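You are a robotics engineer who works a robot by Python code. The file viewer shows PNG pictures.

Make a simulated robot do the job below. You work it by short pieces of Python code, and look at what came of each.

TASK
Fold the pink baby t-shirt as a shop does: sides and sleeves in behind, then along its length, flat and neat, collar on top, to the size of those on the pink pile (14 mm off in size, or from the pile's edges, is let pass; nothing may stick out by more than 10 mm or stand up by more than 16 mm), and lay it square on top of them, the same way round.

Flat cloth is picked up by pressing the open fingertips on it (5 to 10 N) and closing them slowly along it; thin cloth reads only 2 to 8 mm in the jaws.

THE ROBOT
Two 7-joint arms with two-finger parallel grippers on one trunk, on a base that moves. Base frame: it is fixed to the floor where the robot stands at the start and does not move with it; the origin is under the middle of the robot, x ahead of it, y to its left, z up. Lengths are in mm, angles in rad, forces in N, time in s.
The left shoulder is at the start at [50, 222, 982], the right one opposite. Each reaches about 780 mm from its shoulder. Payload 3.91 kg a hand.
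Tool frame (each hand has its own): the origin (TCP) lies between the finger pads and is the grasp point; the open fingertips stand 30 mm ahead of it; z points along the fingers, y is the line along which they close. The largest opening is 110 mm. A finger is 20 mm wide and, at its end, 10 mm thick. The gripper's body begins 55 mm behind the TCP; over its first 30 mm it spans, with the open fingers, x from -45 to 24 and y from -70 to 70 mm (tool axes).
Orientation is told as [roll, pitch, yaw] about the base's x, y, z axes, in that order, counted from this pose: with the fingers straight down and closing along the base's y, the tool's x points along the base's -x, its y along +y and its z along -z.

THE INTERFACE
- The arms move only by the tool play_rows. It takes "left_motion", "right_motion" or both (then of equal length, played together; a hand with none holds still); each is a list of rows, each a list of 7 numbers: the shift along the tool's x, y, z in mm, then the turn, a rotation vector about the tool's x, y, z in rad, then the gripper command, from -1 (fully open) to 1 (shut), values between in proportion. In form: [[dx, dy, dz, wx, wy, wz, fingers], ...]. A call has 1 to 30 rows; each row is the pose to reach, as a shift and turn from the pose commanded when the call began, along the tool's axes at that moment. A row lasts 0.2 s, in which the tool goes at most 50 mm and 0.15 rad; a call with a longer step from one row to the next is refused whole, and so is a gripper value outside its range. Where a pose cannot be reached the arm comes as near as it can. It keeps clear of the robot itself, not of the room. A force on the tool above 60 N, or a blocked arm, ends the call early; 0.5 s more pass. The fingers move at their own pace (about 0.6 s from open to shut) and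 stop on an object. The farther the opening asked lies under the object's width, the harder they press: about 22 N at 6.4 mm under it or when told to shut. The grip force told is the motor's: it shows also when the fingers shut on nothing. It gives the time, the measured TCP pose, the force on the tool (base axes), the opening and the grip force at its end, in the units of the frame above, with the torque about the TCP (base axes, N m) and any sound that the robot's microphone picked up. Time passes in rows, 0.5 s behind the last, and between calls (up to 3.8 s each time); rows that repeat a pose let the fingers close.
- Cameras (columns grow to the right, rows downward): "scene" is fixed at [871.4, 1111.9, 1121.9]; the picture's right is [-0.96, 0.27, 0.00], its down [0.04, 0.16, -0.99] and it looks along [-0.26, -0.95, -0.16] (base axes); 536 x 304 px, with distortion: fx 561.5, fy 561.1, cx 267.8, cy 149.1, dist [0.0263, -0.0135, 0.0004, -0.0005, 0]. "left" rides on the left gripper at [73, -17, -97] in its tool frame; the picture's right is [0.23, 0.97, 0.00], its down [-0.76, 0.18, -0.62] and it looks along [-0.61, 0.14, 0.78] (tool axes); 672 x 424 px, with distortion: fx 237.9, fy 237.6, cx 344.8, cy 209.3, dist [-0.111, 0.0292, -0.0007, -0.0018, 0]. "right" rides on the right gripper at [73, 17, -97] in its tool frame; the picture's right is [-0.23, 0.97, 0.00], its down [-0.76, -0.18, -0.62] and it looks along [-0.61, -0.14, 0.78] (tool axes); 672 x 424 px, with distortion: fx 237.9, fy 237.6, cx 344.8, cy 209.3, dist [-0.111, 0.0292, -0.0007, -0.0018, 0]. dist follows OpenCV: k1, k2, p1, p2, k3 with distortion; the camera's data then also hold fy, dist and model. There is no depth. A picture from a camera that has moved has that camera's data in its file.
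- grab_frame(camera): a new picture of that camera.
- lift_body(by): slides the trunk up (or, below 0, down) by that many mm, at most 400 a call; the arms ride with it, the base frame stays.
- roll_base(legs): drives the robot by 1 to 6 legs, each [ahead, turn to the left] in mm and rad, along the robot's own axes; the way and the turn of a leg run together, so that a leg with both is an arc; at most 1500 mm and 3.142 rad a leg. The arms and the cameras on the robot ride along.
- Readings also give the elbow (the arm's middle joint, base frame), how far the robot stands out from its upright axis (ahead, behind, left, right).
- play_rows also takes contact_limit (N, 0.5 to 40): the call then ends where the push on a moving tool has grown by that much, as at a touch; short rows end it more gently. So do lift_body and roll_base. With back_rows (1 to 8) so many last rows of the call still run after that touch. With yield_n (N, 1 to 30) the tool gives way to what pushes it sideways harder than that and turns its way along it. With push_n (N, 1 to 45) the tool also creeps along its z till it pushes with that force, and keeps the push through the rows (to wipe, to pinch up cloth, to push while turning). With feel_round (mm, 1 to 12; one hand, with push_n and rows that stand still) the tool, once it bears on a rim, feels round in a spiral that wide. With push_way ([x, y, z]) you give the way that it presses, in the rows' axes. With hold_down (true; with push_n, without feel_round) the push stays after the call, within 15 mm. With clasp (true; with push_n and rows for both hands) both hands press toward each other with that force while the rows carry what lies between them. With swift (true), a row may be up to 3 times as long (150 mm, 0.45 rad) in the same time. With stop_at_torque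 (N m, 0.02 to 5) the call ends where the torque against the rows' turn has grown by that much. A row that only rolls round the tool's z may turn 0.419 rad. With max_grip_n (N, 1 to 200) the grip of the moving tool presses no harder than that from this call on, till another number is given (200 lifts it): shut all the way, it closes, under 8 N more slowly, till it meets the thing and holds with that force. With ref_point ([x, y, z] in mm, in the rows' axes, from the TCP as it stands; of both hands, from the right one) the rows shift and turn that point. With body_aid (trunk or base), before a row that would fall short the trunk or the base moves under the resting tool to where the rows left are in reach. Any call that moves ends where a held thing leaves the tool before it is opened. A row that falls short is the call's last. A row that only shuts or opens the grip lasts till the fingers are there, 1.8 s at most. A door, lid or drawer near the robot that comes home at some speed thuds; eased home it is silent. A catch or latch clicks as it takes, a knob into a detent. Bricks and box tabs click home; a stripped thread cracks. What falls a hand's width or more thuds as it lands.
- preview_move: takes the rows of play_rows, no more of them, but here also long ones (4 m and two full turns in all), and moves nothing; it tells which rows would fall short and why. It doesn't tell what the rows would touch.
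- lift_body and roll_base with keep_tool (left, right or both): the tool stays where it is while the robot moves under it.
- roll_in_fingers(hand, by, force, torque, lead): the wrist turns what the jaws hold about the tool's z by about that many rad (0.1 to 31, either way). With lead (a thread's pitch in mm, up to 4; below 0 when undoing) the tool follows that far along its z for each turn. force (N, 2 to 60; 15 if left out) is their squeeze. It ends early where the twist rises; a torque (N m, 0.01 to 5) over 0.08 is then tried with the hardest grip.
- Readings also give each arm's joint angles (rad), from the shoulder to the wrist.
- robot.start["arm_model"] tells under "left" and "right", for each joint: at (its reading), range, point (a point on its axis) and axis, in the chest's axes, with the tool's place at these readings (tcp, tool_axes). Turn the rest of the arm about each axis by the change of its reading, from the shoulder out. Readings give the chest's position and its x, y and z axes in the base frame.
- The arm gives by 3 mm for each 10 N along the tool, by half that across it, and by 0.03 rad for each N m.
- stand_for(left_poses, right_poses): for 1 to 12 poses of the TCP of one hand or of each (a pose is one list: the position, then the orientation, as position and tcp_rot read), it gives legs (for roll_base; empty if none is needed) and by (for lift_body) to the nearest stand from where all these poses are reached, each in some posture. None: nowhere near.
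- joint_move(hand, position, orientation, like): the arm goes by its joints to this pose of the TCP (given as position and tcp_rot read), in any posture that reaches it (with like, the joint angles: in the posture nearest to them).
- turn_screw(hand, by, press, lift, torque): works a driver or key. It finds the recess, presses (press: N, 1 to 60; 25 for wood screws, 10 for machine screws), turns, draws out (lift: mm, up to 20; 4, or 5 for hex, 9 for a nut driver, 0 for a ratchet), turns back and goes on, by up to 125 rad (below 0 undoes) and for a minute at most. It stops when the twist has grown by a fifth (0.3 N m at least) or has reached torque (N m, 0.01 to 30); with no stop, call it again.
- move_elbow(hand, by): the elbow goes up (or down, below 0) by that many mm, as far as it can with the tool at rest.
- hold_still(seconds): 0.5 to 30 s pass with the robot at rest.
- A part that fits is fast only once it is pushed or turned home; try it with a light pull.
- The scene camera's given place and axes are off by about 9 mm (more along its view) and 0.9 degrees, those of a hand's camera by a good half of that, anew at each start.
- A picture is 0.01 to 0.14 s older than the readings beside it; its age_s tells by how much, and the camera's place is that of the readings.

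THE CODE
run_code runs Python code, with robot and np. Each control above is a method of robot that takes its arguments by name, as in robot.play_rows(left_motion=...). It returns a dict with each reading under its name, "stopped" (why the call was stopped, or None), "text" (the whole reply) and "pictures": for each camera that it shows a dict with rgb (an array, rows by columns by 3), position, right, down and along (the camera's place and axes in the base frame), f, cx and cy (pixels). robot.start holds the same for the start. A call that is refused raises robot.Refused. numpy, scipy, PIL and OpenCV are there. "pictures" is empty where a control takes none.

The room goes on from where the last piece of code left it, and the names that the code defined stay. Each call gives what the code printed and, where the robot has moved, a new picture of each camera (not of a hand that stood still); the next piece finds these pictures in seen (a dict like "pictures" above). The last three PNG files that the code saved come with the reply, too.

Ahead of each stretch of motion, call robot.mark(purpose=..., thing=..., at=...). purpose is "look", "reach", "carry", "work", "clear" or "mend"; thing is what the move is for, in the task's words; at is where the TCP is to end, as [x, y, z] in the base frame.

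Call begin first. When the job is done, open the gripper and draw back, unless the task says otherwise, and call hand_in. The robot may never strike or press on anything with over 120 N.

Request:
begin()

```text
The code runs in /workdir/runs/start0.
t: 0.0
left_position: [478.6, 275.1, 1017.3]
left_tcp_rot: [-0.002, 0.0, 0.002]
left_ft_force: [0.0, 0.0, 0.0]
left_moment: [0.0, 0.0, 0.0]
left_gripper_width: 110.1
left_grasp_force: 0.0
left_joint angles: [2.358, 0.696, -2.084, 1.319, -1.019, 1.754, -2.621]
left_elbow: [226.0, 400.0, 1144.0]
right_position: [394.6, -84.4, 1117.5]
right_tcp_rot: [0.0, 0.0, 0.0]
right_ft_force: [0.0, 0.0, 0.0]
right_moment: [0.0, 0.0, 0.0]
right_gripper_width: 110.1
right_grasp_force: 0.1
right_joint angles: [2.693, 0.23, -2.196, 1.278, -0.497, 1.742, -2.365]
right_elbow: [188.0, -274.0, 1241.0]
trunk travel left (down, up): [-224.0, 259.0]
robot x, y, heading: [2.9, -0.5, 0.001]
stands out: [520.0, 290.0, 470.0, 350.0]
chest position: [-0.0, 0.0, 981.7]
chest axes: [[1.0, 0.0, 0.0], [0.0, 1.0, 0.0], [0.0, 0.0, 1.0]]
at 0 s; pictures: scene, right, left
```

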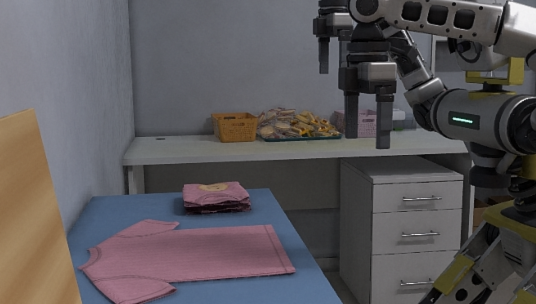

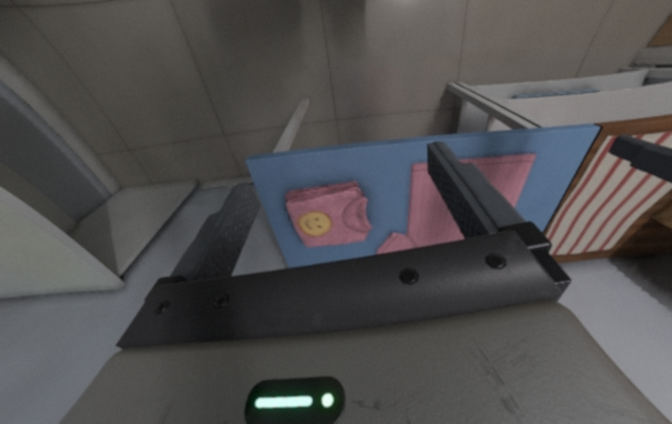

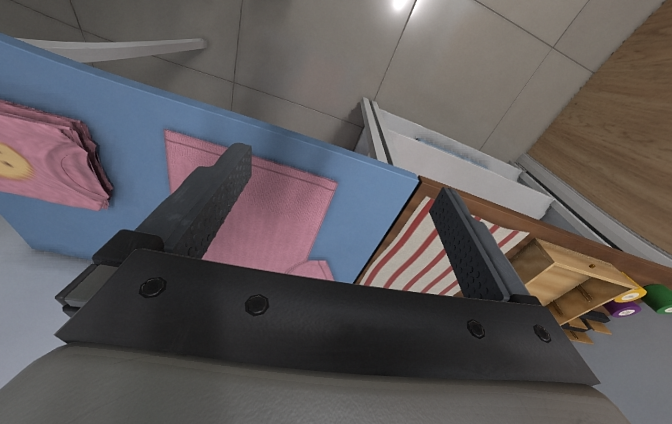

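```python
import numpy as np, cv2, json
from PIL import Image
st=robot.start
print(st.keys())
for k,v in st['pictures'].items():
    print(k,{a:(b if a!='rgb' else b.shape) for a,b in v.items()})
print(st['arm_model'])
def up(rgb,box=None,s=3,name='a.png'):
    im=Image.fromarray(np.asarray(rgb).astype(np.uint8))
    if box: im=im.crop(box)
    im=im.resize((int(im.width*s),int(im.height*s)),Image.BICUBIC); im.save(name)
up(st['pictures']['scene']['rgb'],(40,150,360,304),4,'s.png')
up(st['pictures']['right']['rgb'],(230,100,630,300),3.5,'r.png')
up(st['pictures']['left']['rgb'],(0,20,460,320),3,'l.png')
```

```text
dict_keys(['stopped', 'text', 't', 'left_position', 'left_tcp_rot', 'left_ft_force', 'left_moment', 'left_gripper_width', 'left_grasp_force', 'left_joint angles', 'left_elbow', 'right_position', 'right_tcp_rot', 'right_ft_force', 'right_moment', 'right_gripper_width', 'right_grasp_force', 'right_joint angles', 'right_elbow', 'trunk travel left (down, up)', 'robot x, y, heading', 'stands out', 'chest position', 'chest axes', 'pictures', 'arm_model'])
scene {'position': array([ 871.4, 1111.9, 1121.9]), 'right': array([-0.9634,  0.2682,  0.    ]), 'down': array([ 0.0436,  0.1567, -0.9867]), 'along': array([-0.2646, -0.9505, -0.1626]), 'f': 561.5, 'cx': 267.8, 'cy': 149.1, 'fy': 561.1, 'dist': array([ 0.0263, -0.0135,  0.0004, -0.0005,  0.    ]), 'model': 'radial', 'age_s': 0.075, 'rgb': (304, 536, 3)}
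right {'position': array([ 321.7,  -67.3, 1214.8]), 'right': array([2.267e-01, 9.740e-01, 7.000e-04]), 'down': array([ 0.7616, -0.1778,  0.6232]), 'along': array([ 0.6071, -0.1408, -0.782 ]), 'f': 237.9, 'cx': 344.8, 'cy': 209.3, 'fy': 237.6, 'dist': array([-0.111 ,  0.0292, -0.0007, -0.0018,  0.    ]), 'model': 'radial', 'age_s': 0.041, 'rgb': (424, 672, 3)}
left {'position': array([ 405.8,  257.2, 1114.3]), 'right': array([-0.229 ,  0.9734, -0.001 ]), 'down': array([0.7606, 0.1796, 0.6239]), 'along': array([ 0.6075,  0.1421, -0.7815]), 'f': 237.9, 'cx': 344.8, 'cy': 209.3, 'fy': 237.6, 'dist': array([-0.111 ,  0.0292, -0.0007, -0.0018,  0.    ]), 'model': 'radial', 'age_s': 0.039, 'rgb': (424, 672, 3)}
{'left': {'at': [2.35846, 0.69726, -2.08462, 1.32017, -1.01997, 1.75371, -2.62114], 'range': [[-1.15192, 2.96706], [-0.40143, 2.56563], [-2.56563, 2.56563], [0.03491, 2.51327], [-2.86234, 2.86234], [-2.00713, 2.00713], [-3.00197, 3.00197]], 'point': [[50.0, 157.8, 0.0], [50.0, 222.2, 0.0], [98.3, 279.6, 48.5], [225.8, 400.0, 162.7], [311.3, 370.8, 189.8], [478.5, 275.3, 225.6], [478.5, 275.3, 170.6]], 'axis': [[0.0, -1.0, 0.0], [-0.7087, 0.0, 0.7055], [-0.5408, -0.6421, -0.5433], [0.3945, 0.3769, -0.838], [-0.8538, 0.4875, -0.1827], [0.4959, 0.8684, -0.0006], [-0.0004, 0.001, 1.0]], 'slides': [False, False, False, False, False, False, False], 'tcp': [478.6, 275.1, 35.6], 'tool_axes': [[-1.0, -0.0016, -0.0004], [-0.0016, 1.0, -0.001], [0.0004, -0.001, -1.0]]}, 'right': {'at': [2.69374, 0.23003, -2.1958, 1.2781, -0.49812, 1.74201, -2.36562], 'range': [[-1.15192, 2.96706], [-0.40143, 2.56563], [-2.56563, 2.56563], [0.03491, 2.51327], [-2.86234, 2.86234], [-2.00713, 2.00713], [-3.00197, 3.00197]], 'point': [[50.0, -157.8, 0.0], [50.0, -222.2, 0.0], [87.6, -242.6, 78.4], [187.6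, -274.3, 259.5], [257.0, -219.6, 292.5], [394.7, -84.4, 325.8], [394.7, -84.4, 270.8]], 'axis': [[0.0, -1.0, 0.0], [0.9014, 0.0, -0.433], [0.4216, -0.228, 0.8777], [-0.6732, 0.5697, 0.4714], [0.7033, 0.6902, 0.1702], [-0.7005, 0.7136, 0.0008], [-0.0007, 0.0004, -1.0]], 'slides': [False, False, False, False, False, False, False], 'tcp': [394.6, -84.4, 135.8], 'tool_axes': [[-1.0, -0.0002, 0.0007], [-0.0002, 1.0, 0.0004], [-0.0007, 0.0004, -1.0]]}}
at 0 s; pictures: s.png, r.png, l.png
```

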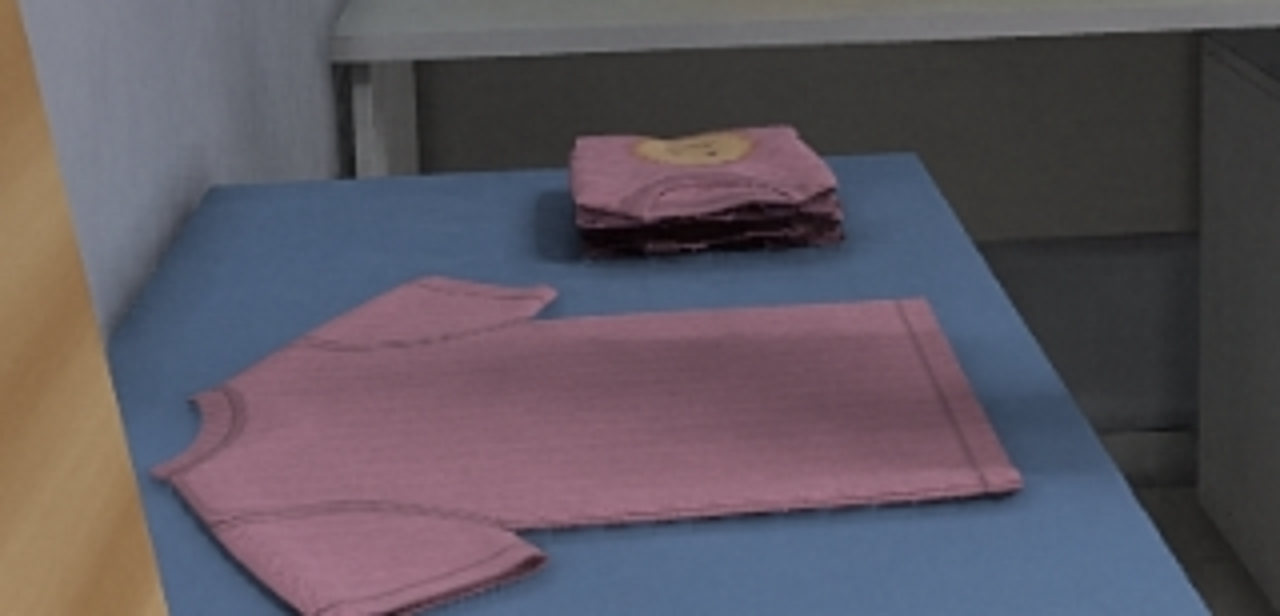

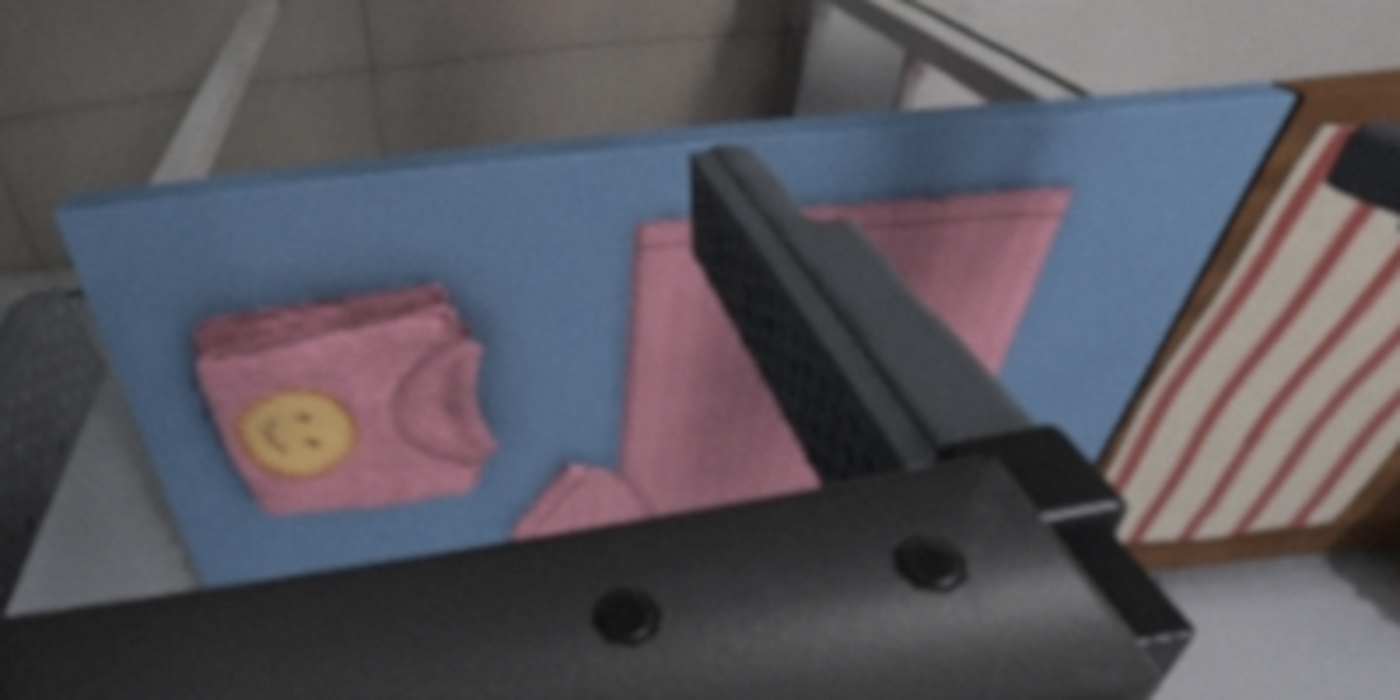

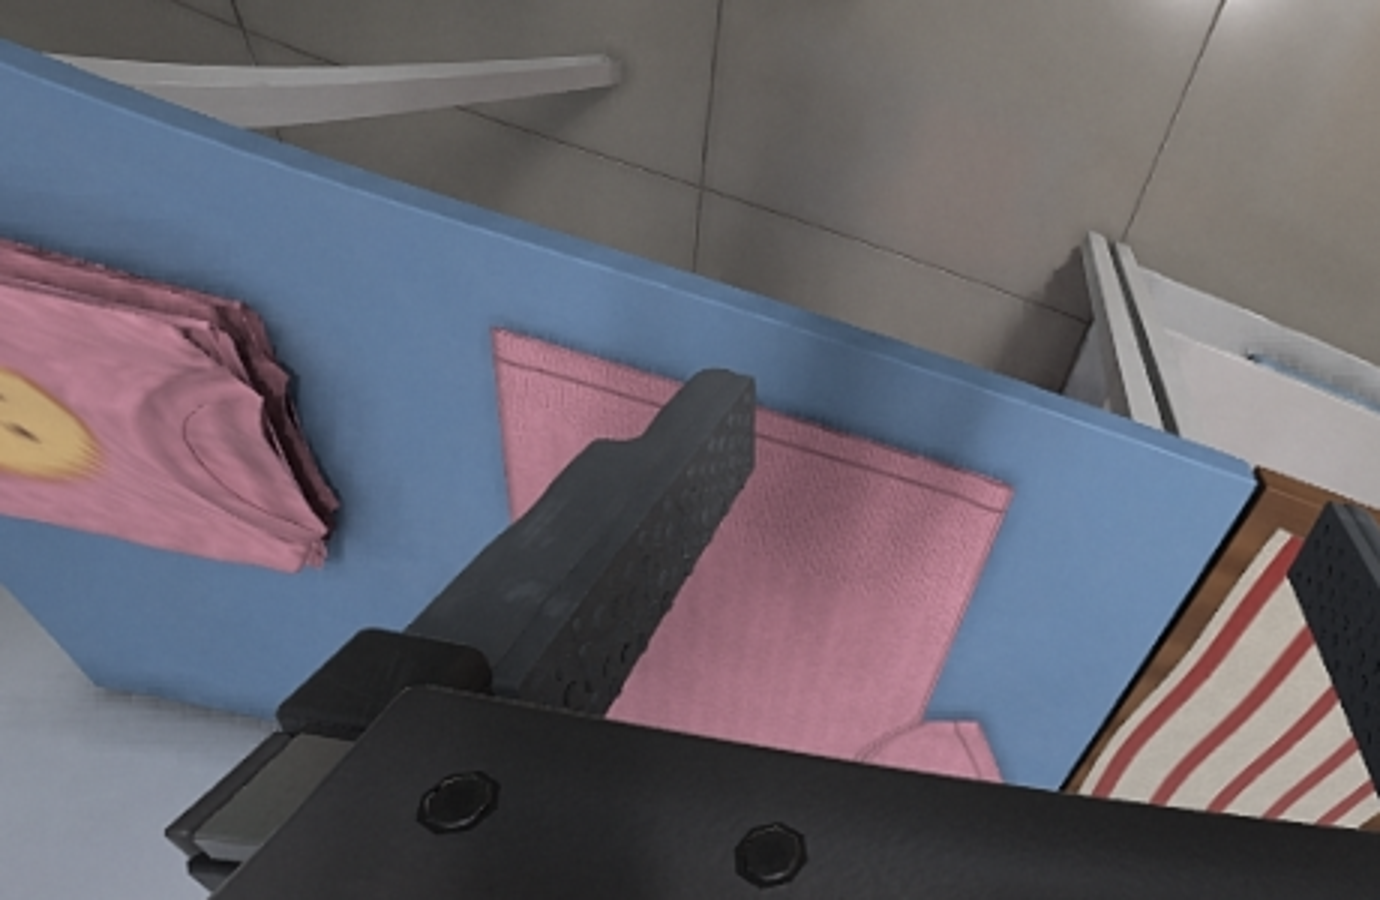

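```python
def K(c): return np.array([[c['f'],0,c['cx']],[0,c['fy'],c['cy']],[0,0,1.]])
def Rm(c): return np.array([c['right'],c['down'],c['along']],float)
def ray(c,u,v):
    p=cv2.undistortPointsIter(np.array([[[u,v]]],float),K(c),np.array(c['dist'],float),None,None,(3,100,1e-9))[0,0]
    d=Rm(c).T@np.array([p[0],p[1],1]); return d/np.linalg.norm(d)
def onz(c,u,v,z):
    d=ray(c,u,v); o=np.array(c['position'],float); return o+d*(z-o[2])/d[2]
def proj(c,P):
    P=np.atleast_2d(np.array(P,float)); q=(P-np.array(c['position']))@Rm(c).T
    x=q[:,0]/q[:,2]; y=q[:,1]/q[:,2]; r2=x*x+y*y; k1,k2,p1,p2,k3=c['dist']
    g=1+k1*r2+k2*r2*r2+k3*r2**3
    xd=x*g+2*p1*x*y+p2*(r2+2*x*x); yd=y*g+p1*(r2+2*y*y)+2*p2*x*y
    return np.stack([c['f']*xd+c['cx'],c['fy']*yd+c['cy']],1)
def tri(obs):
    A=np.zeros((3,3));b=np.zeros(3)
    for c,u,v in obs:
        d=ray(c,u,v);M=np.eye(3)-np.outer(d,d);A+=M;b+=M@np.array(c['position'])
    P=np.linalg.solve(A,b)
    return P.round(1),[ (proj(c,P)[0]-[u,v]).round(1).tolist() for c,u,v in obs]
P0=st['pictures']; S,R,L=P0['scene'],P0['right'],P0['left']
s=lambda x,y:(S,40+(x+.5)/4-.5,150+(y+.5)/4-.5)
r=lambda x,y:(R,230+(x+.5)/3.5-.5,100+(y+.5)/3.5-.5)
l=lambda x,y:(L,(x+.5)/3-.5,20+(y+.5)/3-.5)
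print('hem right',tri([s(925,299),r(639,225),l(494,328)]),tri([r(639,225),l(494,328)]))
print('hem left',tri([s(1021,482),r(1073,189),l(1014,488)]),tri([r(1073,189),l(1014,488)]))
print('sleeve R',tri([s(556,290),r(573,463)]))
print('sleeve L',tri([s(546,557),l(977,721)]))
print('table near right',tri([s(917,153),r(57,212)]))
print('table near left',tri([r(1297,97),l(1255,480)]))
print('table far right',tri([s(212,187),l(97,683)]))
print('pile collar near',tri([r(480,347),l(262,396)]))
print('pile collar far',tri([r(495,447),l(328,532),s(645,220)]))
```

```text
hem right (array([571.1,  21. , 779.6]), [[-4.7, -1.7], [2.1, -2.0], [-0.6, -4.5]]) (array([579.3,  17.4, 774.6]), [[0.1, 0.7], [0.2, -0.9]])
hem left (array([604.7, 289.1, 781.3]), [[-4.7, -0.1], [4.2, -0.7], [-1.6, -4.2]]) (array([619.4, 295.2, 763.9]), [[0.1, 1.3], [0.4, -1.7]])
sleeve R (array([749.7, -40.5, 781.7]), [[-2.0, -1.9], [0.2, -2.3]])
sleeve L (array([795. , 310.1, 786.1]), [[-3.5, -3.7], [1.8, -3.1]])
table near right (array([ 480.6, -308.9,  777.9]), [[-2.8, -1.7], [0.5, -4.3]])
table near left (array([592.1, 437.6, 747.2]), [[-0.0, 0.6], [0.2, -0.7]])
table far right (array([ 929.6, -348.2,  779.4]), [[-1.4, -3.2], [4.5, -3.4]])
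pile collar near (array([623.6, -88.9, 806.8]), [[0.1, 0.9], [0.2, -1.3]])
pile collar far (array([700.6, -87.4, 807. ]), [[2.1, -1.7], [-1.0, -5.1], [-4.5, -3.1]])
at 0 s; pictures: none, as the robot has not moved
```

```python
from PIL import ImageDraw
def topview(c,z,xr=(450,1050),yr=(-400,480),s=1.4,name=None,grid=50,marks=None):
    # image: up = +x, left = +y
    W=int((yr[1]-yr[0])*s);H=int((xr[1]-xr[0])*s)
    ys=yr[1]-(np.arange(W)+.5)/s; xs=xr[1]-(np.arange(H)+.5)/s
    X,Y=np.meshgrid(xs,ys,indexing='ij')
    P=np.stack([X.ravel(),Y.ravel(),np.full(X.size,z)],1)
    uv=proj(c,P); q=(P-np.array(c['position']))@Rm(c).T
    bad=(q[:,2]<=0)|((q[:,0]**2+q[:,1]**2)/q[:,2]**2>6)
    uv[bad]=-10
    im=cv2.remap(np.asarray(c['rgb']).astype(np.uint8),uv[:,0].reshape(H,W).astype(np.float32),uv[:,1].reshape(H,W).astype(np.float32),cv2.INTER_CUBIC)
    I=Image.fromarray(im).convert('RGB');d=ImageDraw.Draw(I,'RGBA')
    if grid:
        for x in range(int(np.ceil(xr[0]/grid)*grid),int(xr[1])+1,grid):
            d.line([(0,(xr[1]-x)*s),(W,(xr[1]-x)*s)],fill=(255,255,0,60));d.text((2,(xr[1]-x)*s),str(x),fill=(255,255,0,255))
        for y in range(int(np.ceil(yr[0]/grid)*grid),int(yr[1])+1,grid):
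            d.line([((yr[1]-y)*s,0),((yr[1]-y)*s,H)],fill=(255,255,0,60));d.text(((yr[1]-y)*s+2,2),str(y),fill=(255,255,0,255))
    if marks is not None:
        for poly in marks:
            pts=[((yr[1]-p[1])*s,(xr[1]-p[0])*s) for p in poly]
            if len(pts)==1: d.ellipse([pts[0][0]-3,pts[0][1]-3,pts[0][0]+3,pts[0][1]+3],outline=(0,255,0,255))
            else: d.line(pts,fill=(0,255,0,200))
    if name: I.save(name)
    return I
topview(S,772,name='s.png');topview(R,772,name='r.png');topview(L,772,name='l.png')
```

```text
at 0 s; pictures: s.png, r.png, l.png
```

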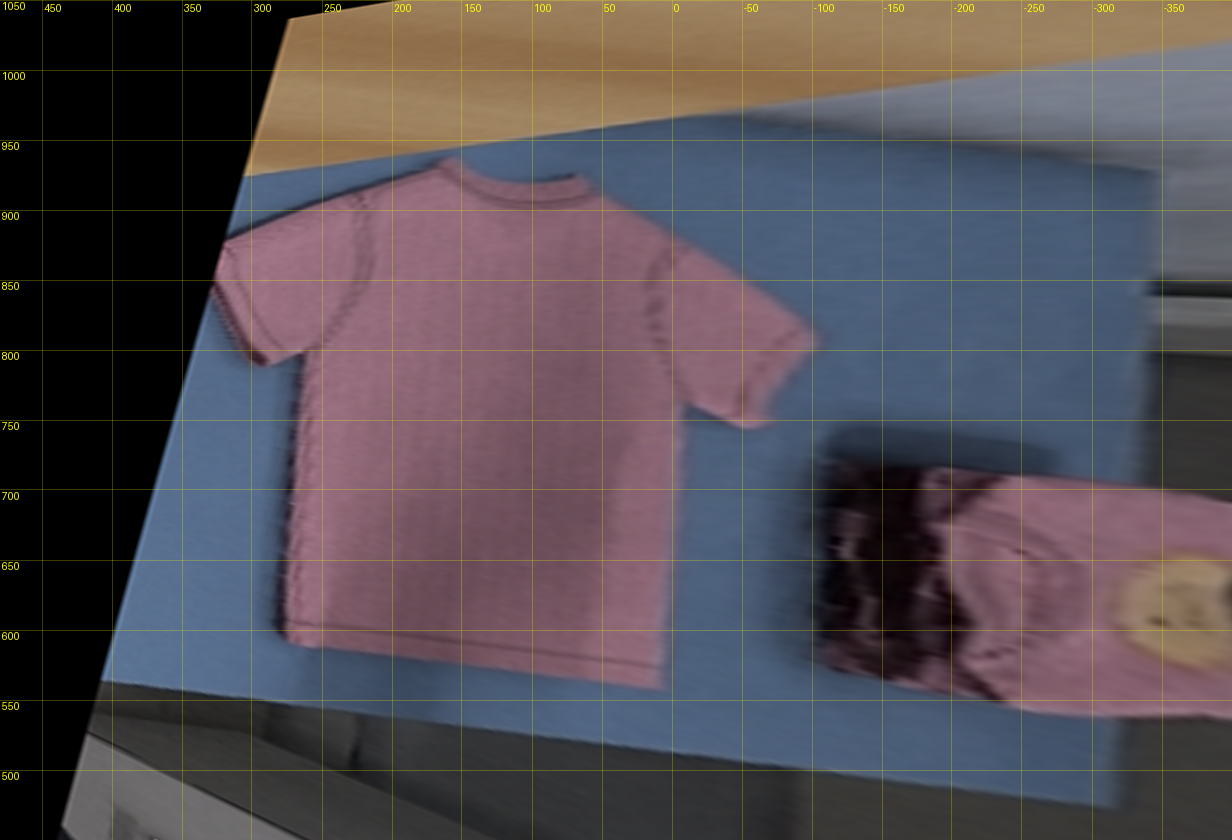

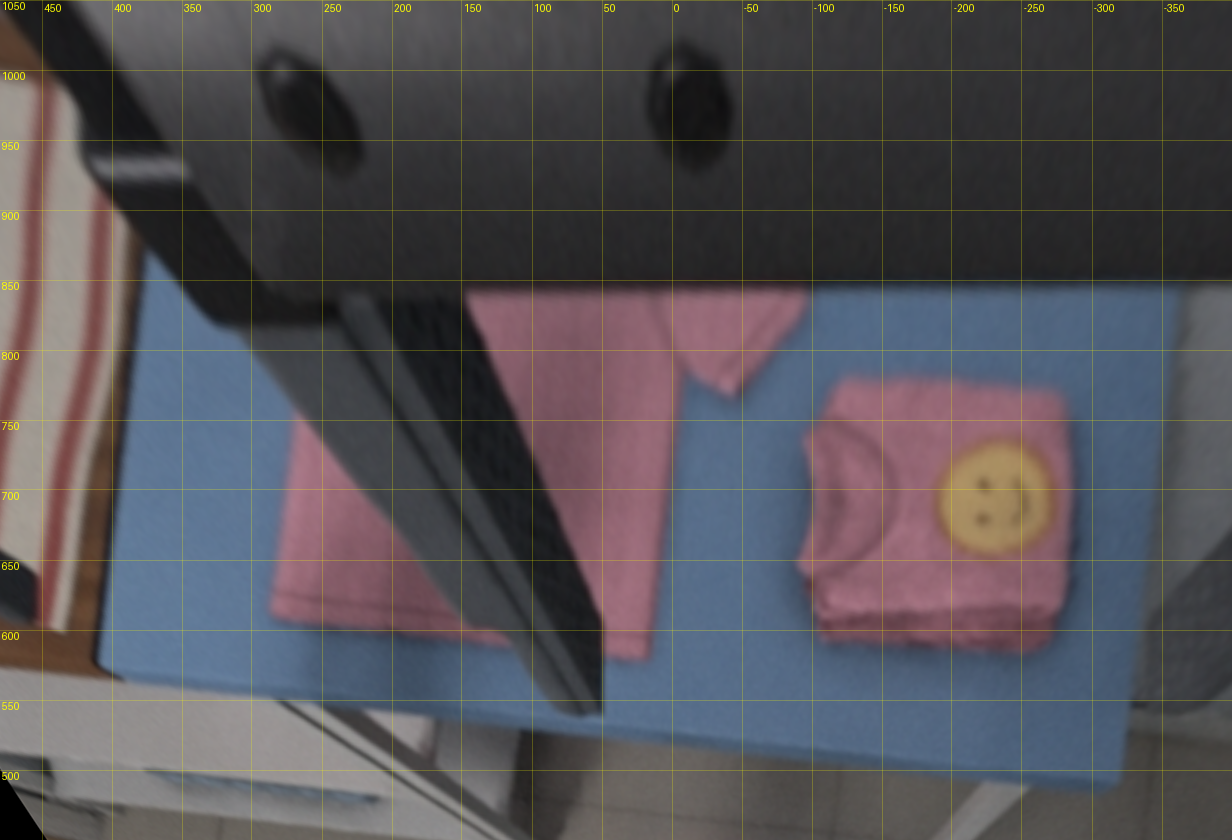

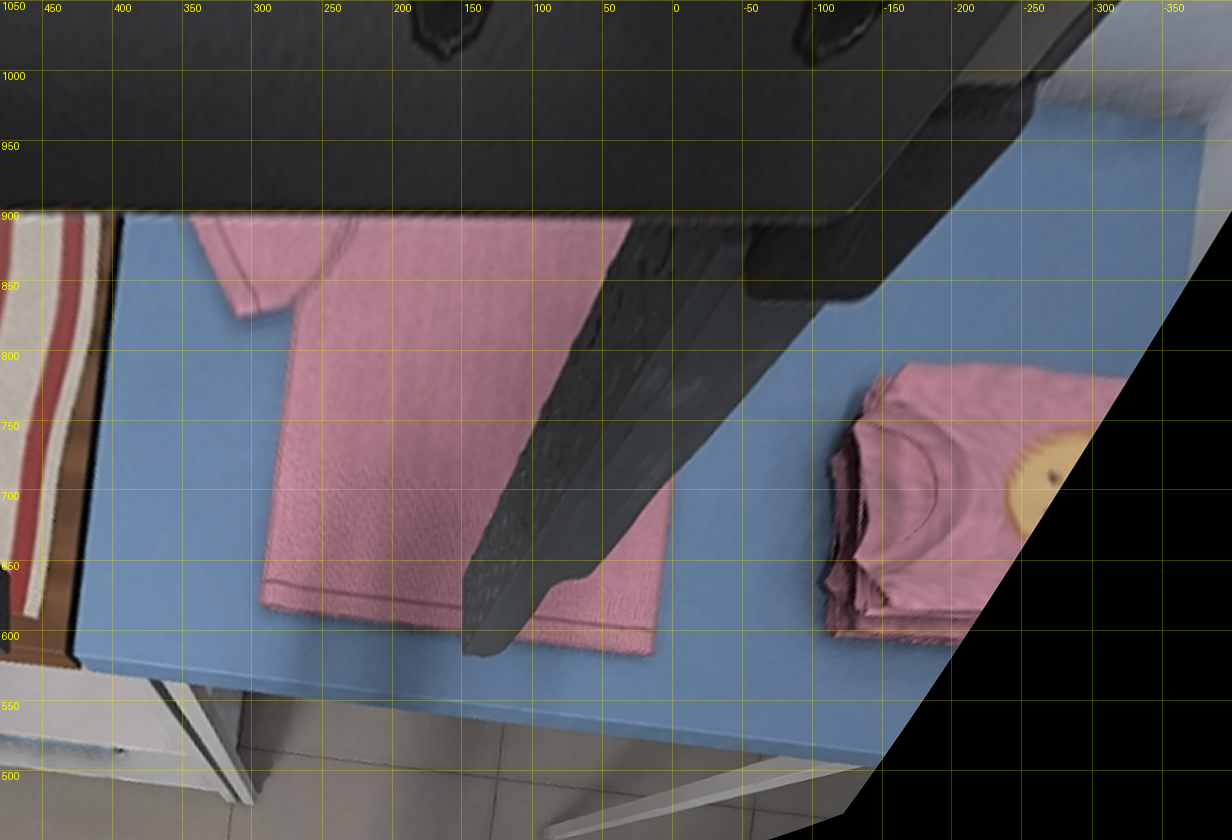

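```python
def ony(c,u,v,y):
    d=ray(c,u,v); o=np.array(c['position'],float); return (o+d*(y-o[1])/d[1]).round(0)
up(S['rgb'],(380,0,536,304),4,'s.png')
for uv in [(422,302),(440,275),(486,222),(482,210),(470,165),(470,195),(466,70),(436,110)]:
    print(uv,ony(S,*uv,0),ony(S,*uv,80))
for uv in [(100,0),(200,0),(300,0),(400,0),(500,0),(305,102),(455,85)]:
    print('R floor',uv,onz(R,*uv,0).round(0))
for uv in [(205,43),(365,100),(372,102),(520,160)]:
    print('L floor',uv,onz(L,*uv,0).round(0))
up(R['rgb'],(0,0,672,260),2,'r.png')
up(L['rgb'],(300,0,672,360),3,'l.png')
```

```text
(422, 302) [183.   0. 548.] [233.  80. 590.]
(440, 275) [138.   0. 611.] [191.  80. 647.]
(486, 222) [ 21.   0. 731.] [ 82.  80. 759.]
(482, 210) [ 34.   0. 762.] [ 94.  80. 788.]
(470, 165) [ 74.   0. 873.] [131.  80. 891.]
(470, 195) [ 69.   0. 801.] [127.  80. 824.]
(466, 70) [  99.    0. 1092.] [ 155.   80. 1094.]
(436, 110) [ 170.    0. 1003.] [ 221.   80. 1012.]
R floor (100, 0) [  -21. -1005.     0.]
R floor (200, 0) [  73. -610.    0.]
R floor (300, 0) [ 176. -216.    0.]
R floor (400, 0) [265. 177.   0.]
R floor (500, 0) [345. 582.   0.]
R floor (305, 102) [ 567. -323.    0.]
R floor (455, 85) [643. 402.   0.]
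L floor (205, 43) [ 563. -287.    0.]
L floor (365, 100) [643. 405.   0.]
L floor (372, 102) [644. 438.   0.]
L floor (520, 160) [ 719. 1310.    0.]
at 0 s; pictures: s.png, r.png, l.png
```

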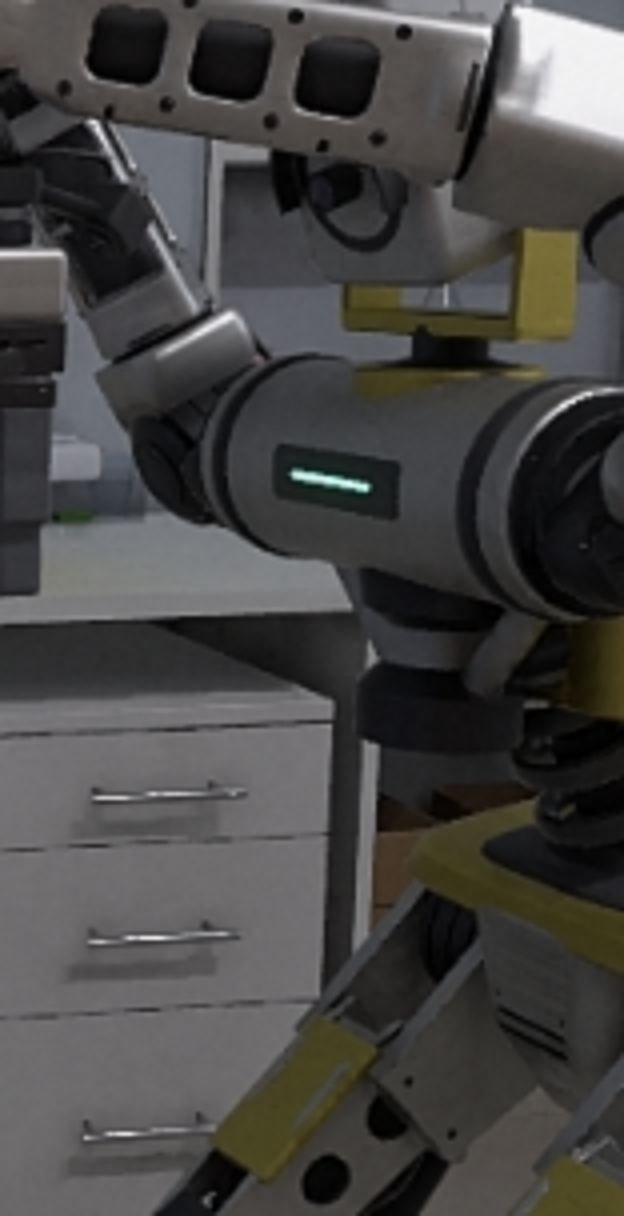

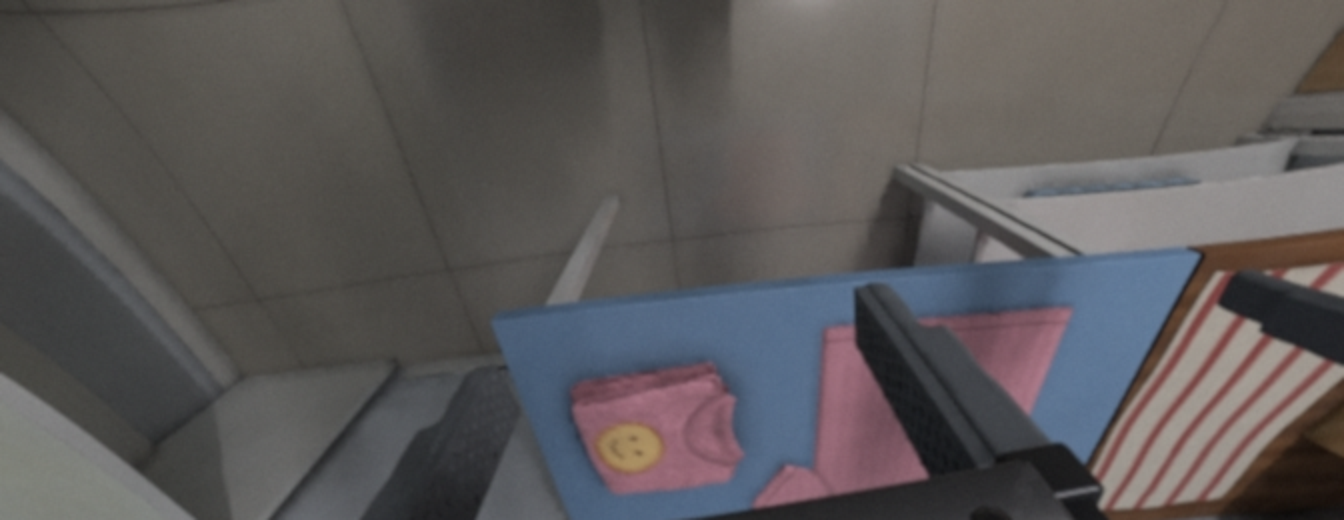

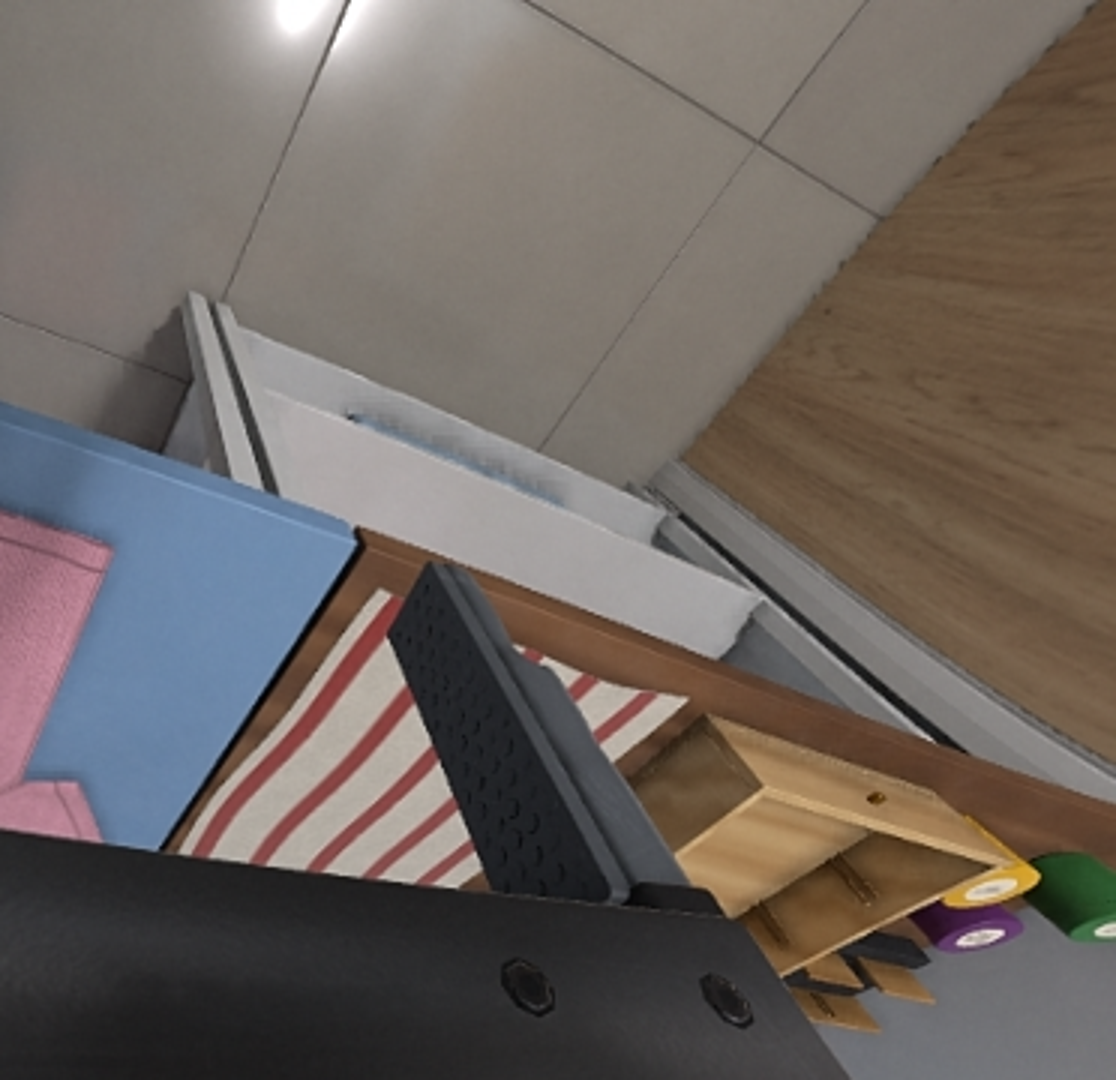

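```python
from scipy.spatial.transform import Rotation as Rot
from scipy.optimize import least_squares
AM=st['arm_model']
R0=np.diag([-1.,1,-1])
def rpy2R(rpy): return Rot.from_euler('xyz',rpy).as_matrix()@R0
def R2rpy(Rr): return Rot.from_matrix(Rr@R0.T).as_euler('xyz')
def fk(h,q):
    m=AM[h];Rr=np.eye(3);t=np.zeros(3);pts=[]
    for i in range(7):
        p=np.array(m['point'][i]);a=np.array(m['axis'][i]);a=a/np.linalg.norm(a)
        pts.append(Rr@p+t)
        Ri=Rot.from_rotvec(a*(q[i]-m['at'][i])).as_matrix()
        t=Rr@(p-Ri@p)+t;Rr=Rr@Ri
    return Rr@np.array(m['tcp'])+t,Rr@np.array(m['tool_axes']).T,np.array(pts)
def ik(h,p,Rt,q0,w=0.5):
    lo,hi=np.array(AM[h]['range']).T
    def f(q):
        a,b,_=fk(h,q)
        return np.r_[a-p,200*Rot.from_matrix(b@Rt.T).as_rotvec(),w*(q-q0)]
    s_=least_squares(f,np.clip(q0,lo+.031,hi-.031),bounds=(lo+.03,hi-.03))
    return s_.x,np.linalg.norm(s_.fun[:6])
def Rz(a): return Rot.from_rotvec([0,0,a]).as_matrix()
def Rx(a): return Rot.from_rotvec([a,0,0]).as_matrix()
def Ry(a): return Rot.from_rotvec([0,a,0]).as_matrix()
def test(D,v0,cz,seqs):
    for h,seq in seqs:
        q=np.array(AM[h]['at'])
        for (u,v,z,Rr) in seq:
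            Rt=Rr@R0; tip=np.array([u+47+D,v-v0,z-cz]); p=tip-30*Rt[:,2]
            q,e=ik(h,p,Rt,q)
            print(h,(u,v,z),'err %.1f'%e,q.round(2),'elbow',(fk(h,q)[2][3]+[0,0,cz]).round(0))
I3=np.eye(3)
seqs=[('left',[(255,195,772,Rz(.2)),(255,77,880,I3),(255,-40,785,Rx(.35)),(30,-115,772,I3),(30,-40,785,Rx(-.4)),(15,55,772,Rz(1.57)),(330,55,790,Rz(1.57))]),
      ('right',[(30,115,772,I3),(30,40,785,Rx(.4)),(255,-195,772,Rz(-.2)),(255,40,785,Rx(-.35)),(15,-55,772,Rz(-1.57)),(330,-55,790,Rz(-1.57))])]
test(190,-20,982,seqs)
print('rack',[onz(L,*uv,772).round(0) for uv in [(535,238),(524,284),(462,207)]], [onz(L,*uv,900).round(0) for uv in [(555,263),(635,288),(543,305)]])
topview(R,806,xr=(540,800),yr=(-330,-30),s=3,name='r.png',grid=20)
topview(L,806,xr=(540,800),yr=(-330,-30),s=3,name='l.png',grid=20)
```

```text
left (255, 195, 772) err 0.0 [ 2.02  0.65 -2.2   1.57 -1.2   1.24 -2.19] elbow [ 278.  389. 1078.]
left (255, 77, 880) err 0.0 [ 2.12  0.36 -2.02  1.4  -1.02  1.45 -2.25] elbow [ 298.  309. 1123.]
left (255, -40, 785) err 0.0 [ 1.88 -0.26 -2.14  0.9  -1.1   1.59 -2.14] elbow [ 323.  129. 1058.]
left (30, -115, 772) err 0.0 [ 2.06 -0.14 -1.88  1.85 -1.16  1.11 -1.33] elbow [ 311.  163. 1114.]
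left (30, -40, 785) err 0.0 [ 2.03  0.43 -1.96  2.33 -1.49  0.77 -1.3 ] elbow [ 303.  330. 1098.]
left (15, 55, 772) err 0.0 [ 2.39  0.28 -2.23  2.4  -1.16  0.8   0.11] elbow [ 257.  288. 1187.]
left (330, 55, 790) err 0.0 [ 1.89  0.11 -2.16  0.96 -0.98  1.34 -0.89] elbow [ 336.  240. 1064.]
right (30, 115, 772) err 0.0 [ 2.33 -0.37 -2.05  1.69 -0.75  0.89 -1.58] elbow [ 252.  -98. 1162.]
right (30, 40, 785) err 0.0 [ 2.45  0.03 -2.25  2.23 -0.93  0.28 -1.59] elbow [ 249. -216. 1204.]
right (255, -195, 772) err 0.0 [ 2.2   0.37 -2.53  1.56 -0.86  1.01 -2.27] elbow [ 287. -320. 1134.]
right (255, 40, 785) err 0.1 [ 1.66 -0.37 -1.74  0.64 -1.55  1.81 -2.16] elbow [ 319.  -96. 1003.]
right (15, -55, 772) err 0.0 [ 1.65  0.37 -1.6   2.3  -1.51  1.52  0.36] elbow [ 334. -312. 1004.]
right (330, -55, 790) err 0.0 [ 1.64  0.07 -1.6   0.84 -1.51  1.6  -0.79] elbow [ 348. -223. 1001.]
rack [array([655., 748., 772.]), array([813., 854., 772.]), array([616., 533., 772.])] [array([602., 643., 900.]), array([631., 861., 900.]), array([716., 728., 900.])]
at 0 s; pictures: r.png, l.png
```

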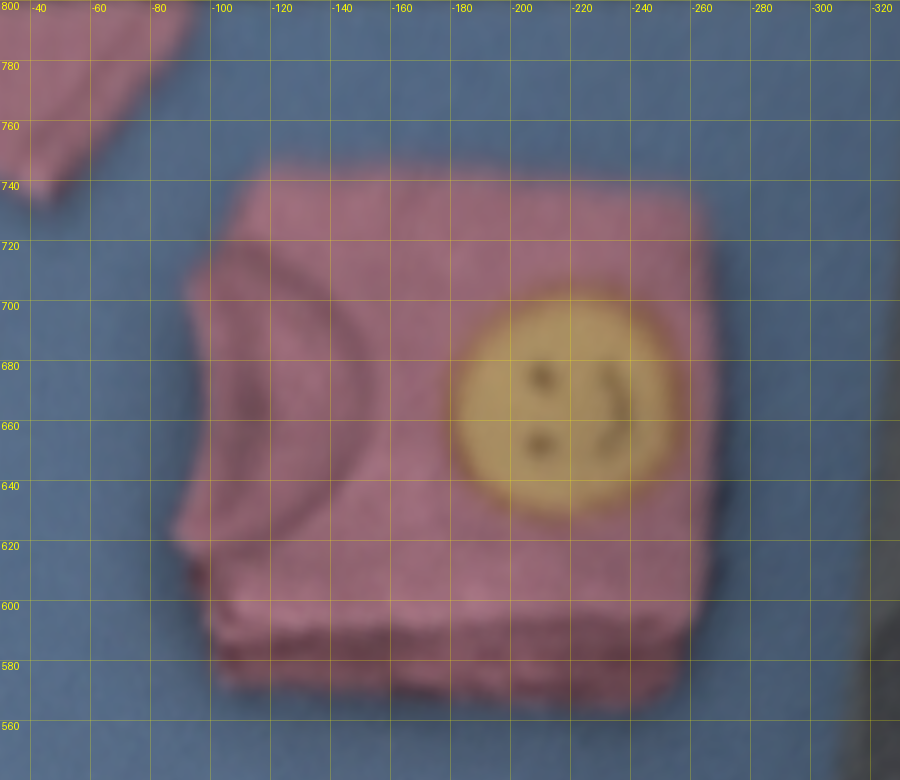

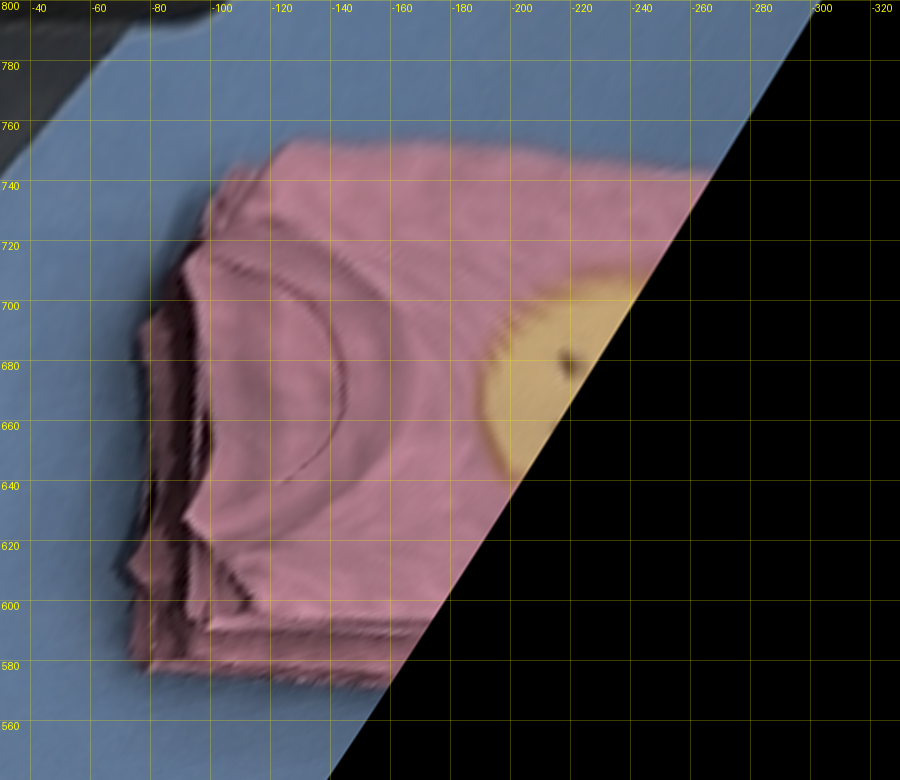

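```python
def sim_legs(legs,p=(2.9,-0.5,0.001)):
    x,y,h=p
    for d,t in legs:
        for i in range(50):
            h+=t/100;x+=d/50*np.cos(h);y+=d/50*np.sin(h);h+=t/100
    return np.array([x,y,h])
goal=np.array([356,156,-0.118])
mk=lambda z:[[50,z[0]],[z[1],0],[50,z[2]]]
sol=least_squares(lambda z:(sim_legs(mk(z))-goal)*[1,1,300],[.45,290,-.57]).x
legs=[[float(round(a,1)),float(round(b,3))] for a,b in mk(sol)];print(legs,sim_legs(legs))
robot.mark(purpose='reach',thing='pink baby t-shirt',at=[863,373,1017])
res=robot.roll_base(legs=legs)
print(res['text'])
```

```text
[[50.0, 0.485], [290.2, 0.0], [50.0, -0.604]] [ 3.55960717e+02  1.55997419e+02 -1.18000000e-01]
t: 5.2
left_position: [868.9, 378.5, 1017.1]
left_tcp_rot: [0.0, 0.0, -0.112]
left_ft_force: [0.9, -2.4, -1.3]
left_moment: [0.34, -0.03, 0.04]
left_gripper_width: 110.1
left_grasp_force: 0.1
left_joint angles: [2.356, 0.698, -2.082, 1.319, -1.023, 1.756, -2.621]
left_elbow: [632.0, 531.0, 1144.0]
right_position: [744.0, 30.5, 1117.4]
right_tcp_rot: [0.0, 0.0, -0.113]
right_ft_force: [0.1, -0.3, 0.4]
right_moment: [-0.08, 0.15, 0.06]
right_gripper_width: 110.1
right_grasp_force: 0.2
right_joint angles: [2.691, 0.232, -2.192, 1.279, -0.501, 1.744, -2.363]
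right_elbow: [517.0, -135.0, 1241.0]
trunk travel left (down, up): [-224.0, 259.0]
robot x, y, heading: [362.2, 164.0, -0.115]
stands out: [520.0, 290.0, 470.0, 350.0]
chest position: [361.7, 159.4, 981.7]
chest axes: [[0.9934, -0.1143, 0.0002], [0.1143, 0.9934, -0.0002], [-0.0002, 0.0002, 1.0]]
at 5 s; pictures: scene, right, left
```

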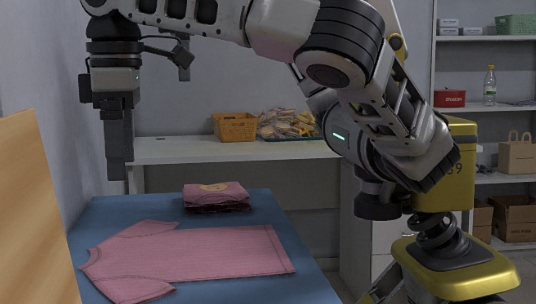

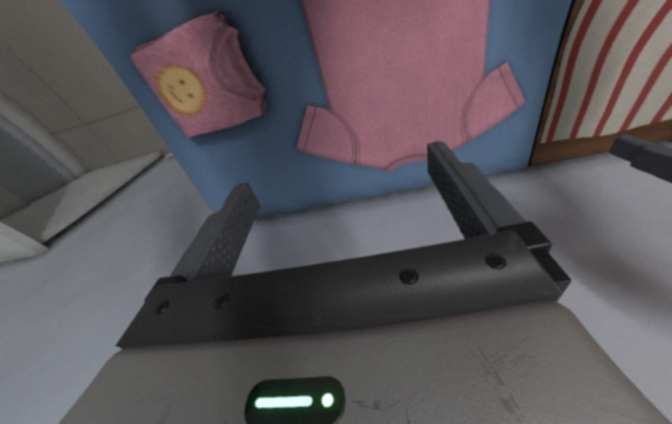

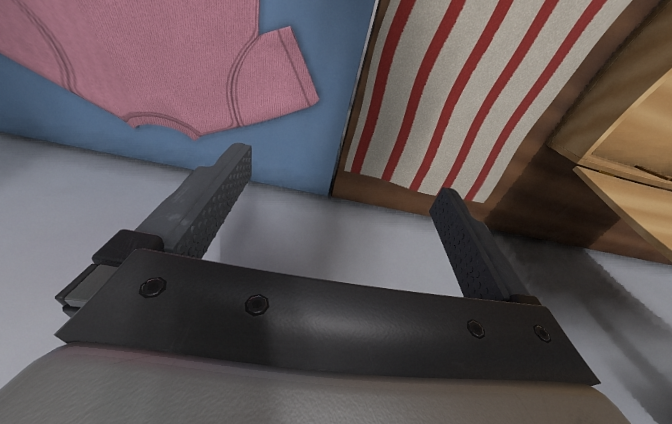

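```python
P1={k:dict(v) for k,v in seen.items()}
def avgframe(cam,n=4):
    fs=[robot.grab_frame(camera=cam) for i in range(n)]
    fs=[f['pictures'][cam] if 'pictures' in f else f for f in fs]
    c=dict(fs[-1]);c['rgb']=np.mean([f['rgb'].astype(float) for f in fs],0).round().astype(np.uint8);return c
P1={k:avgframe(k) for k in ['scene','left','right']}
up(P1['right']['rgb'],(110,0,350,230),5,'r1.png')
up(P1['right']['rgb'],(330,0,590,200),5,'r2.png')
up(P1['left']['rgb'],(0,0,400,210),3.5,'l.png')
```

```text
at 5 s; pictures: r1.png, r2.png, l.png
```

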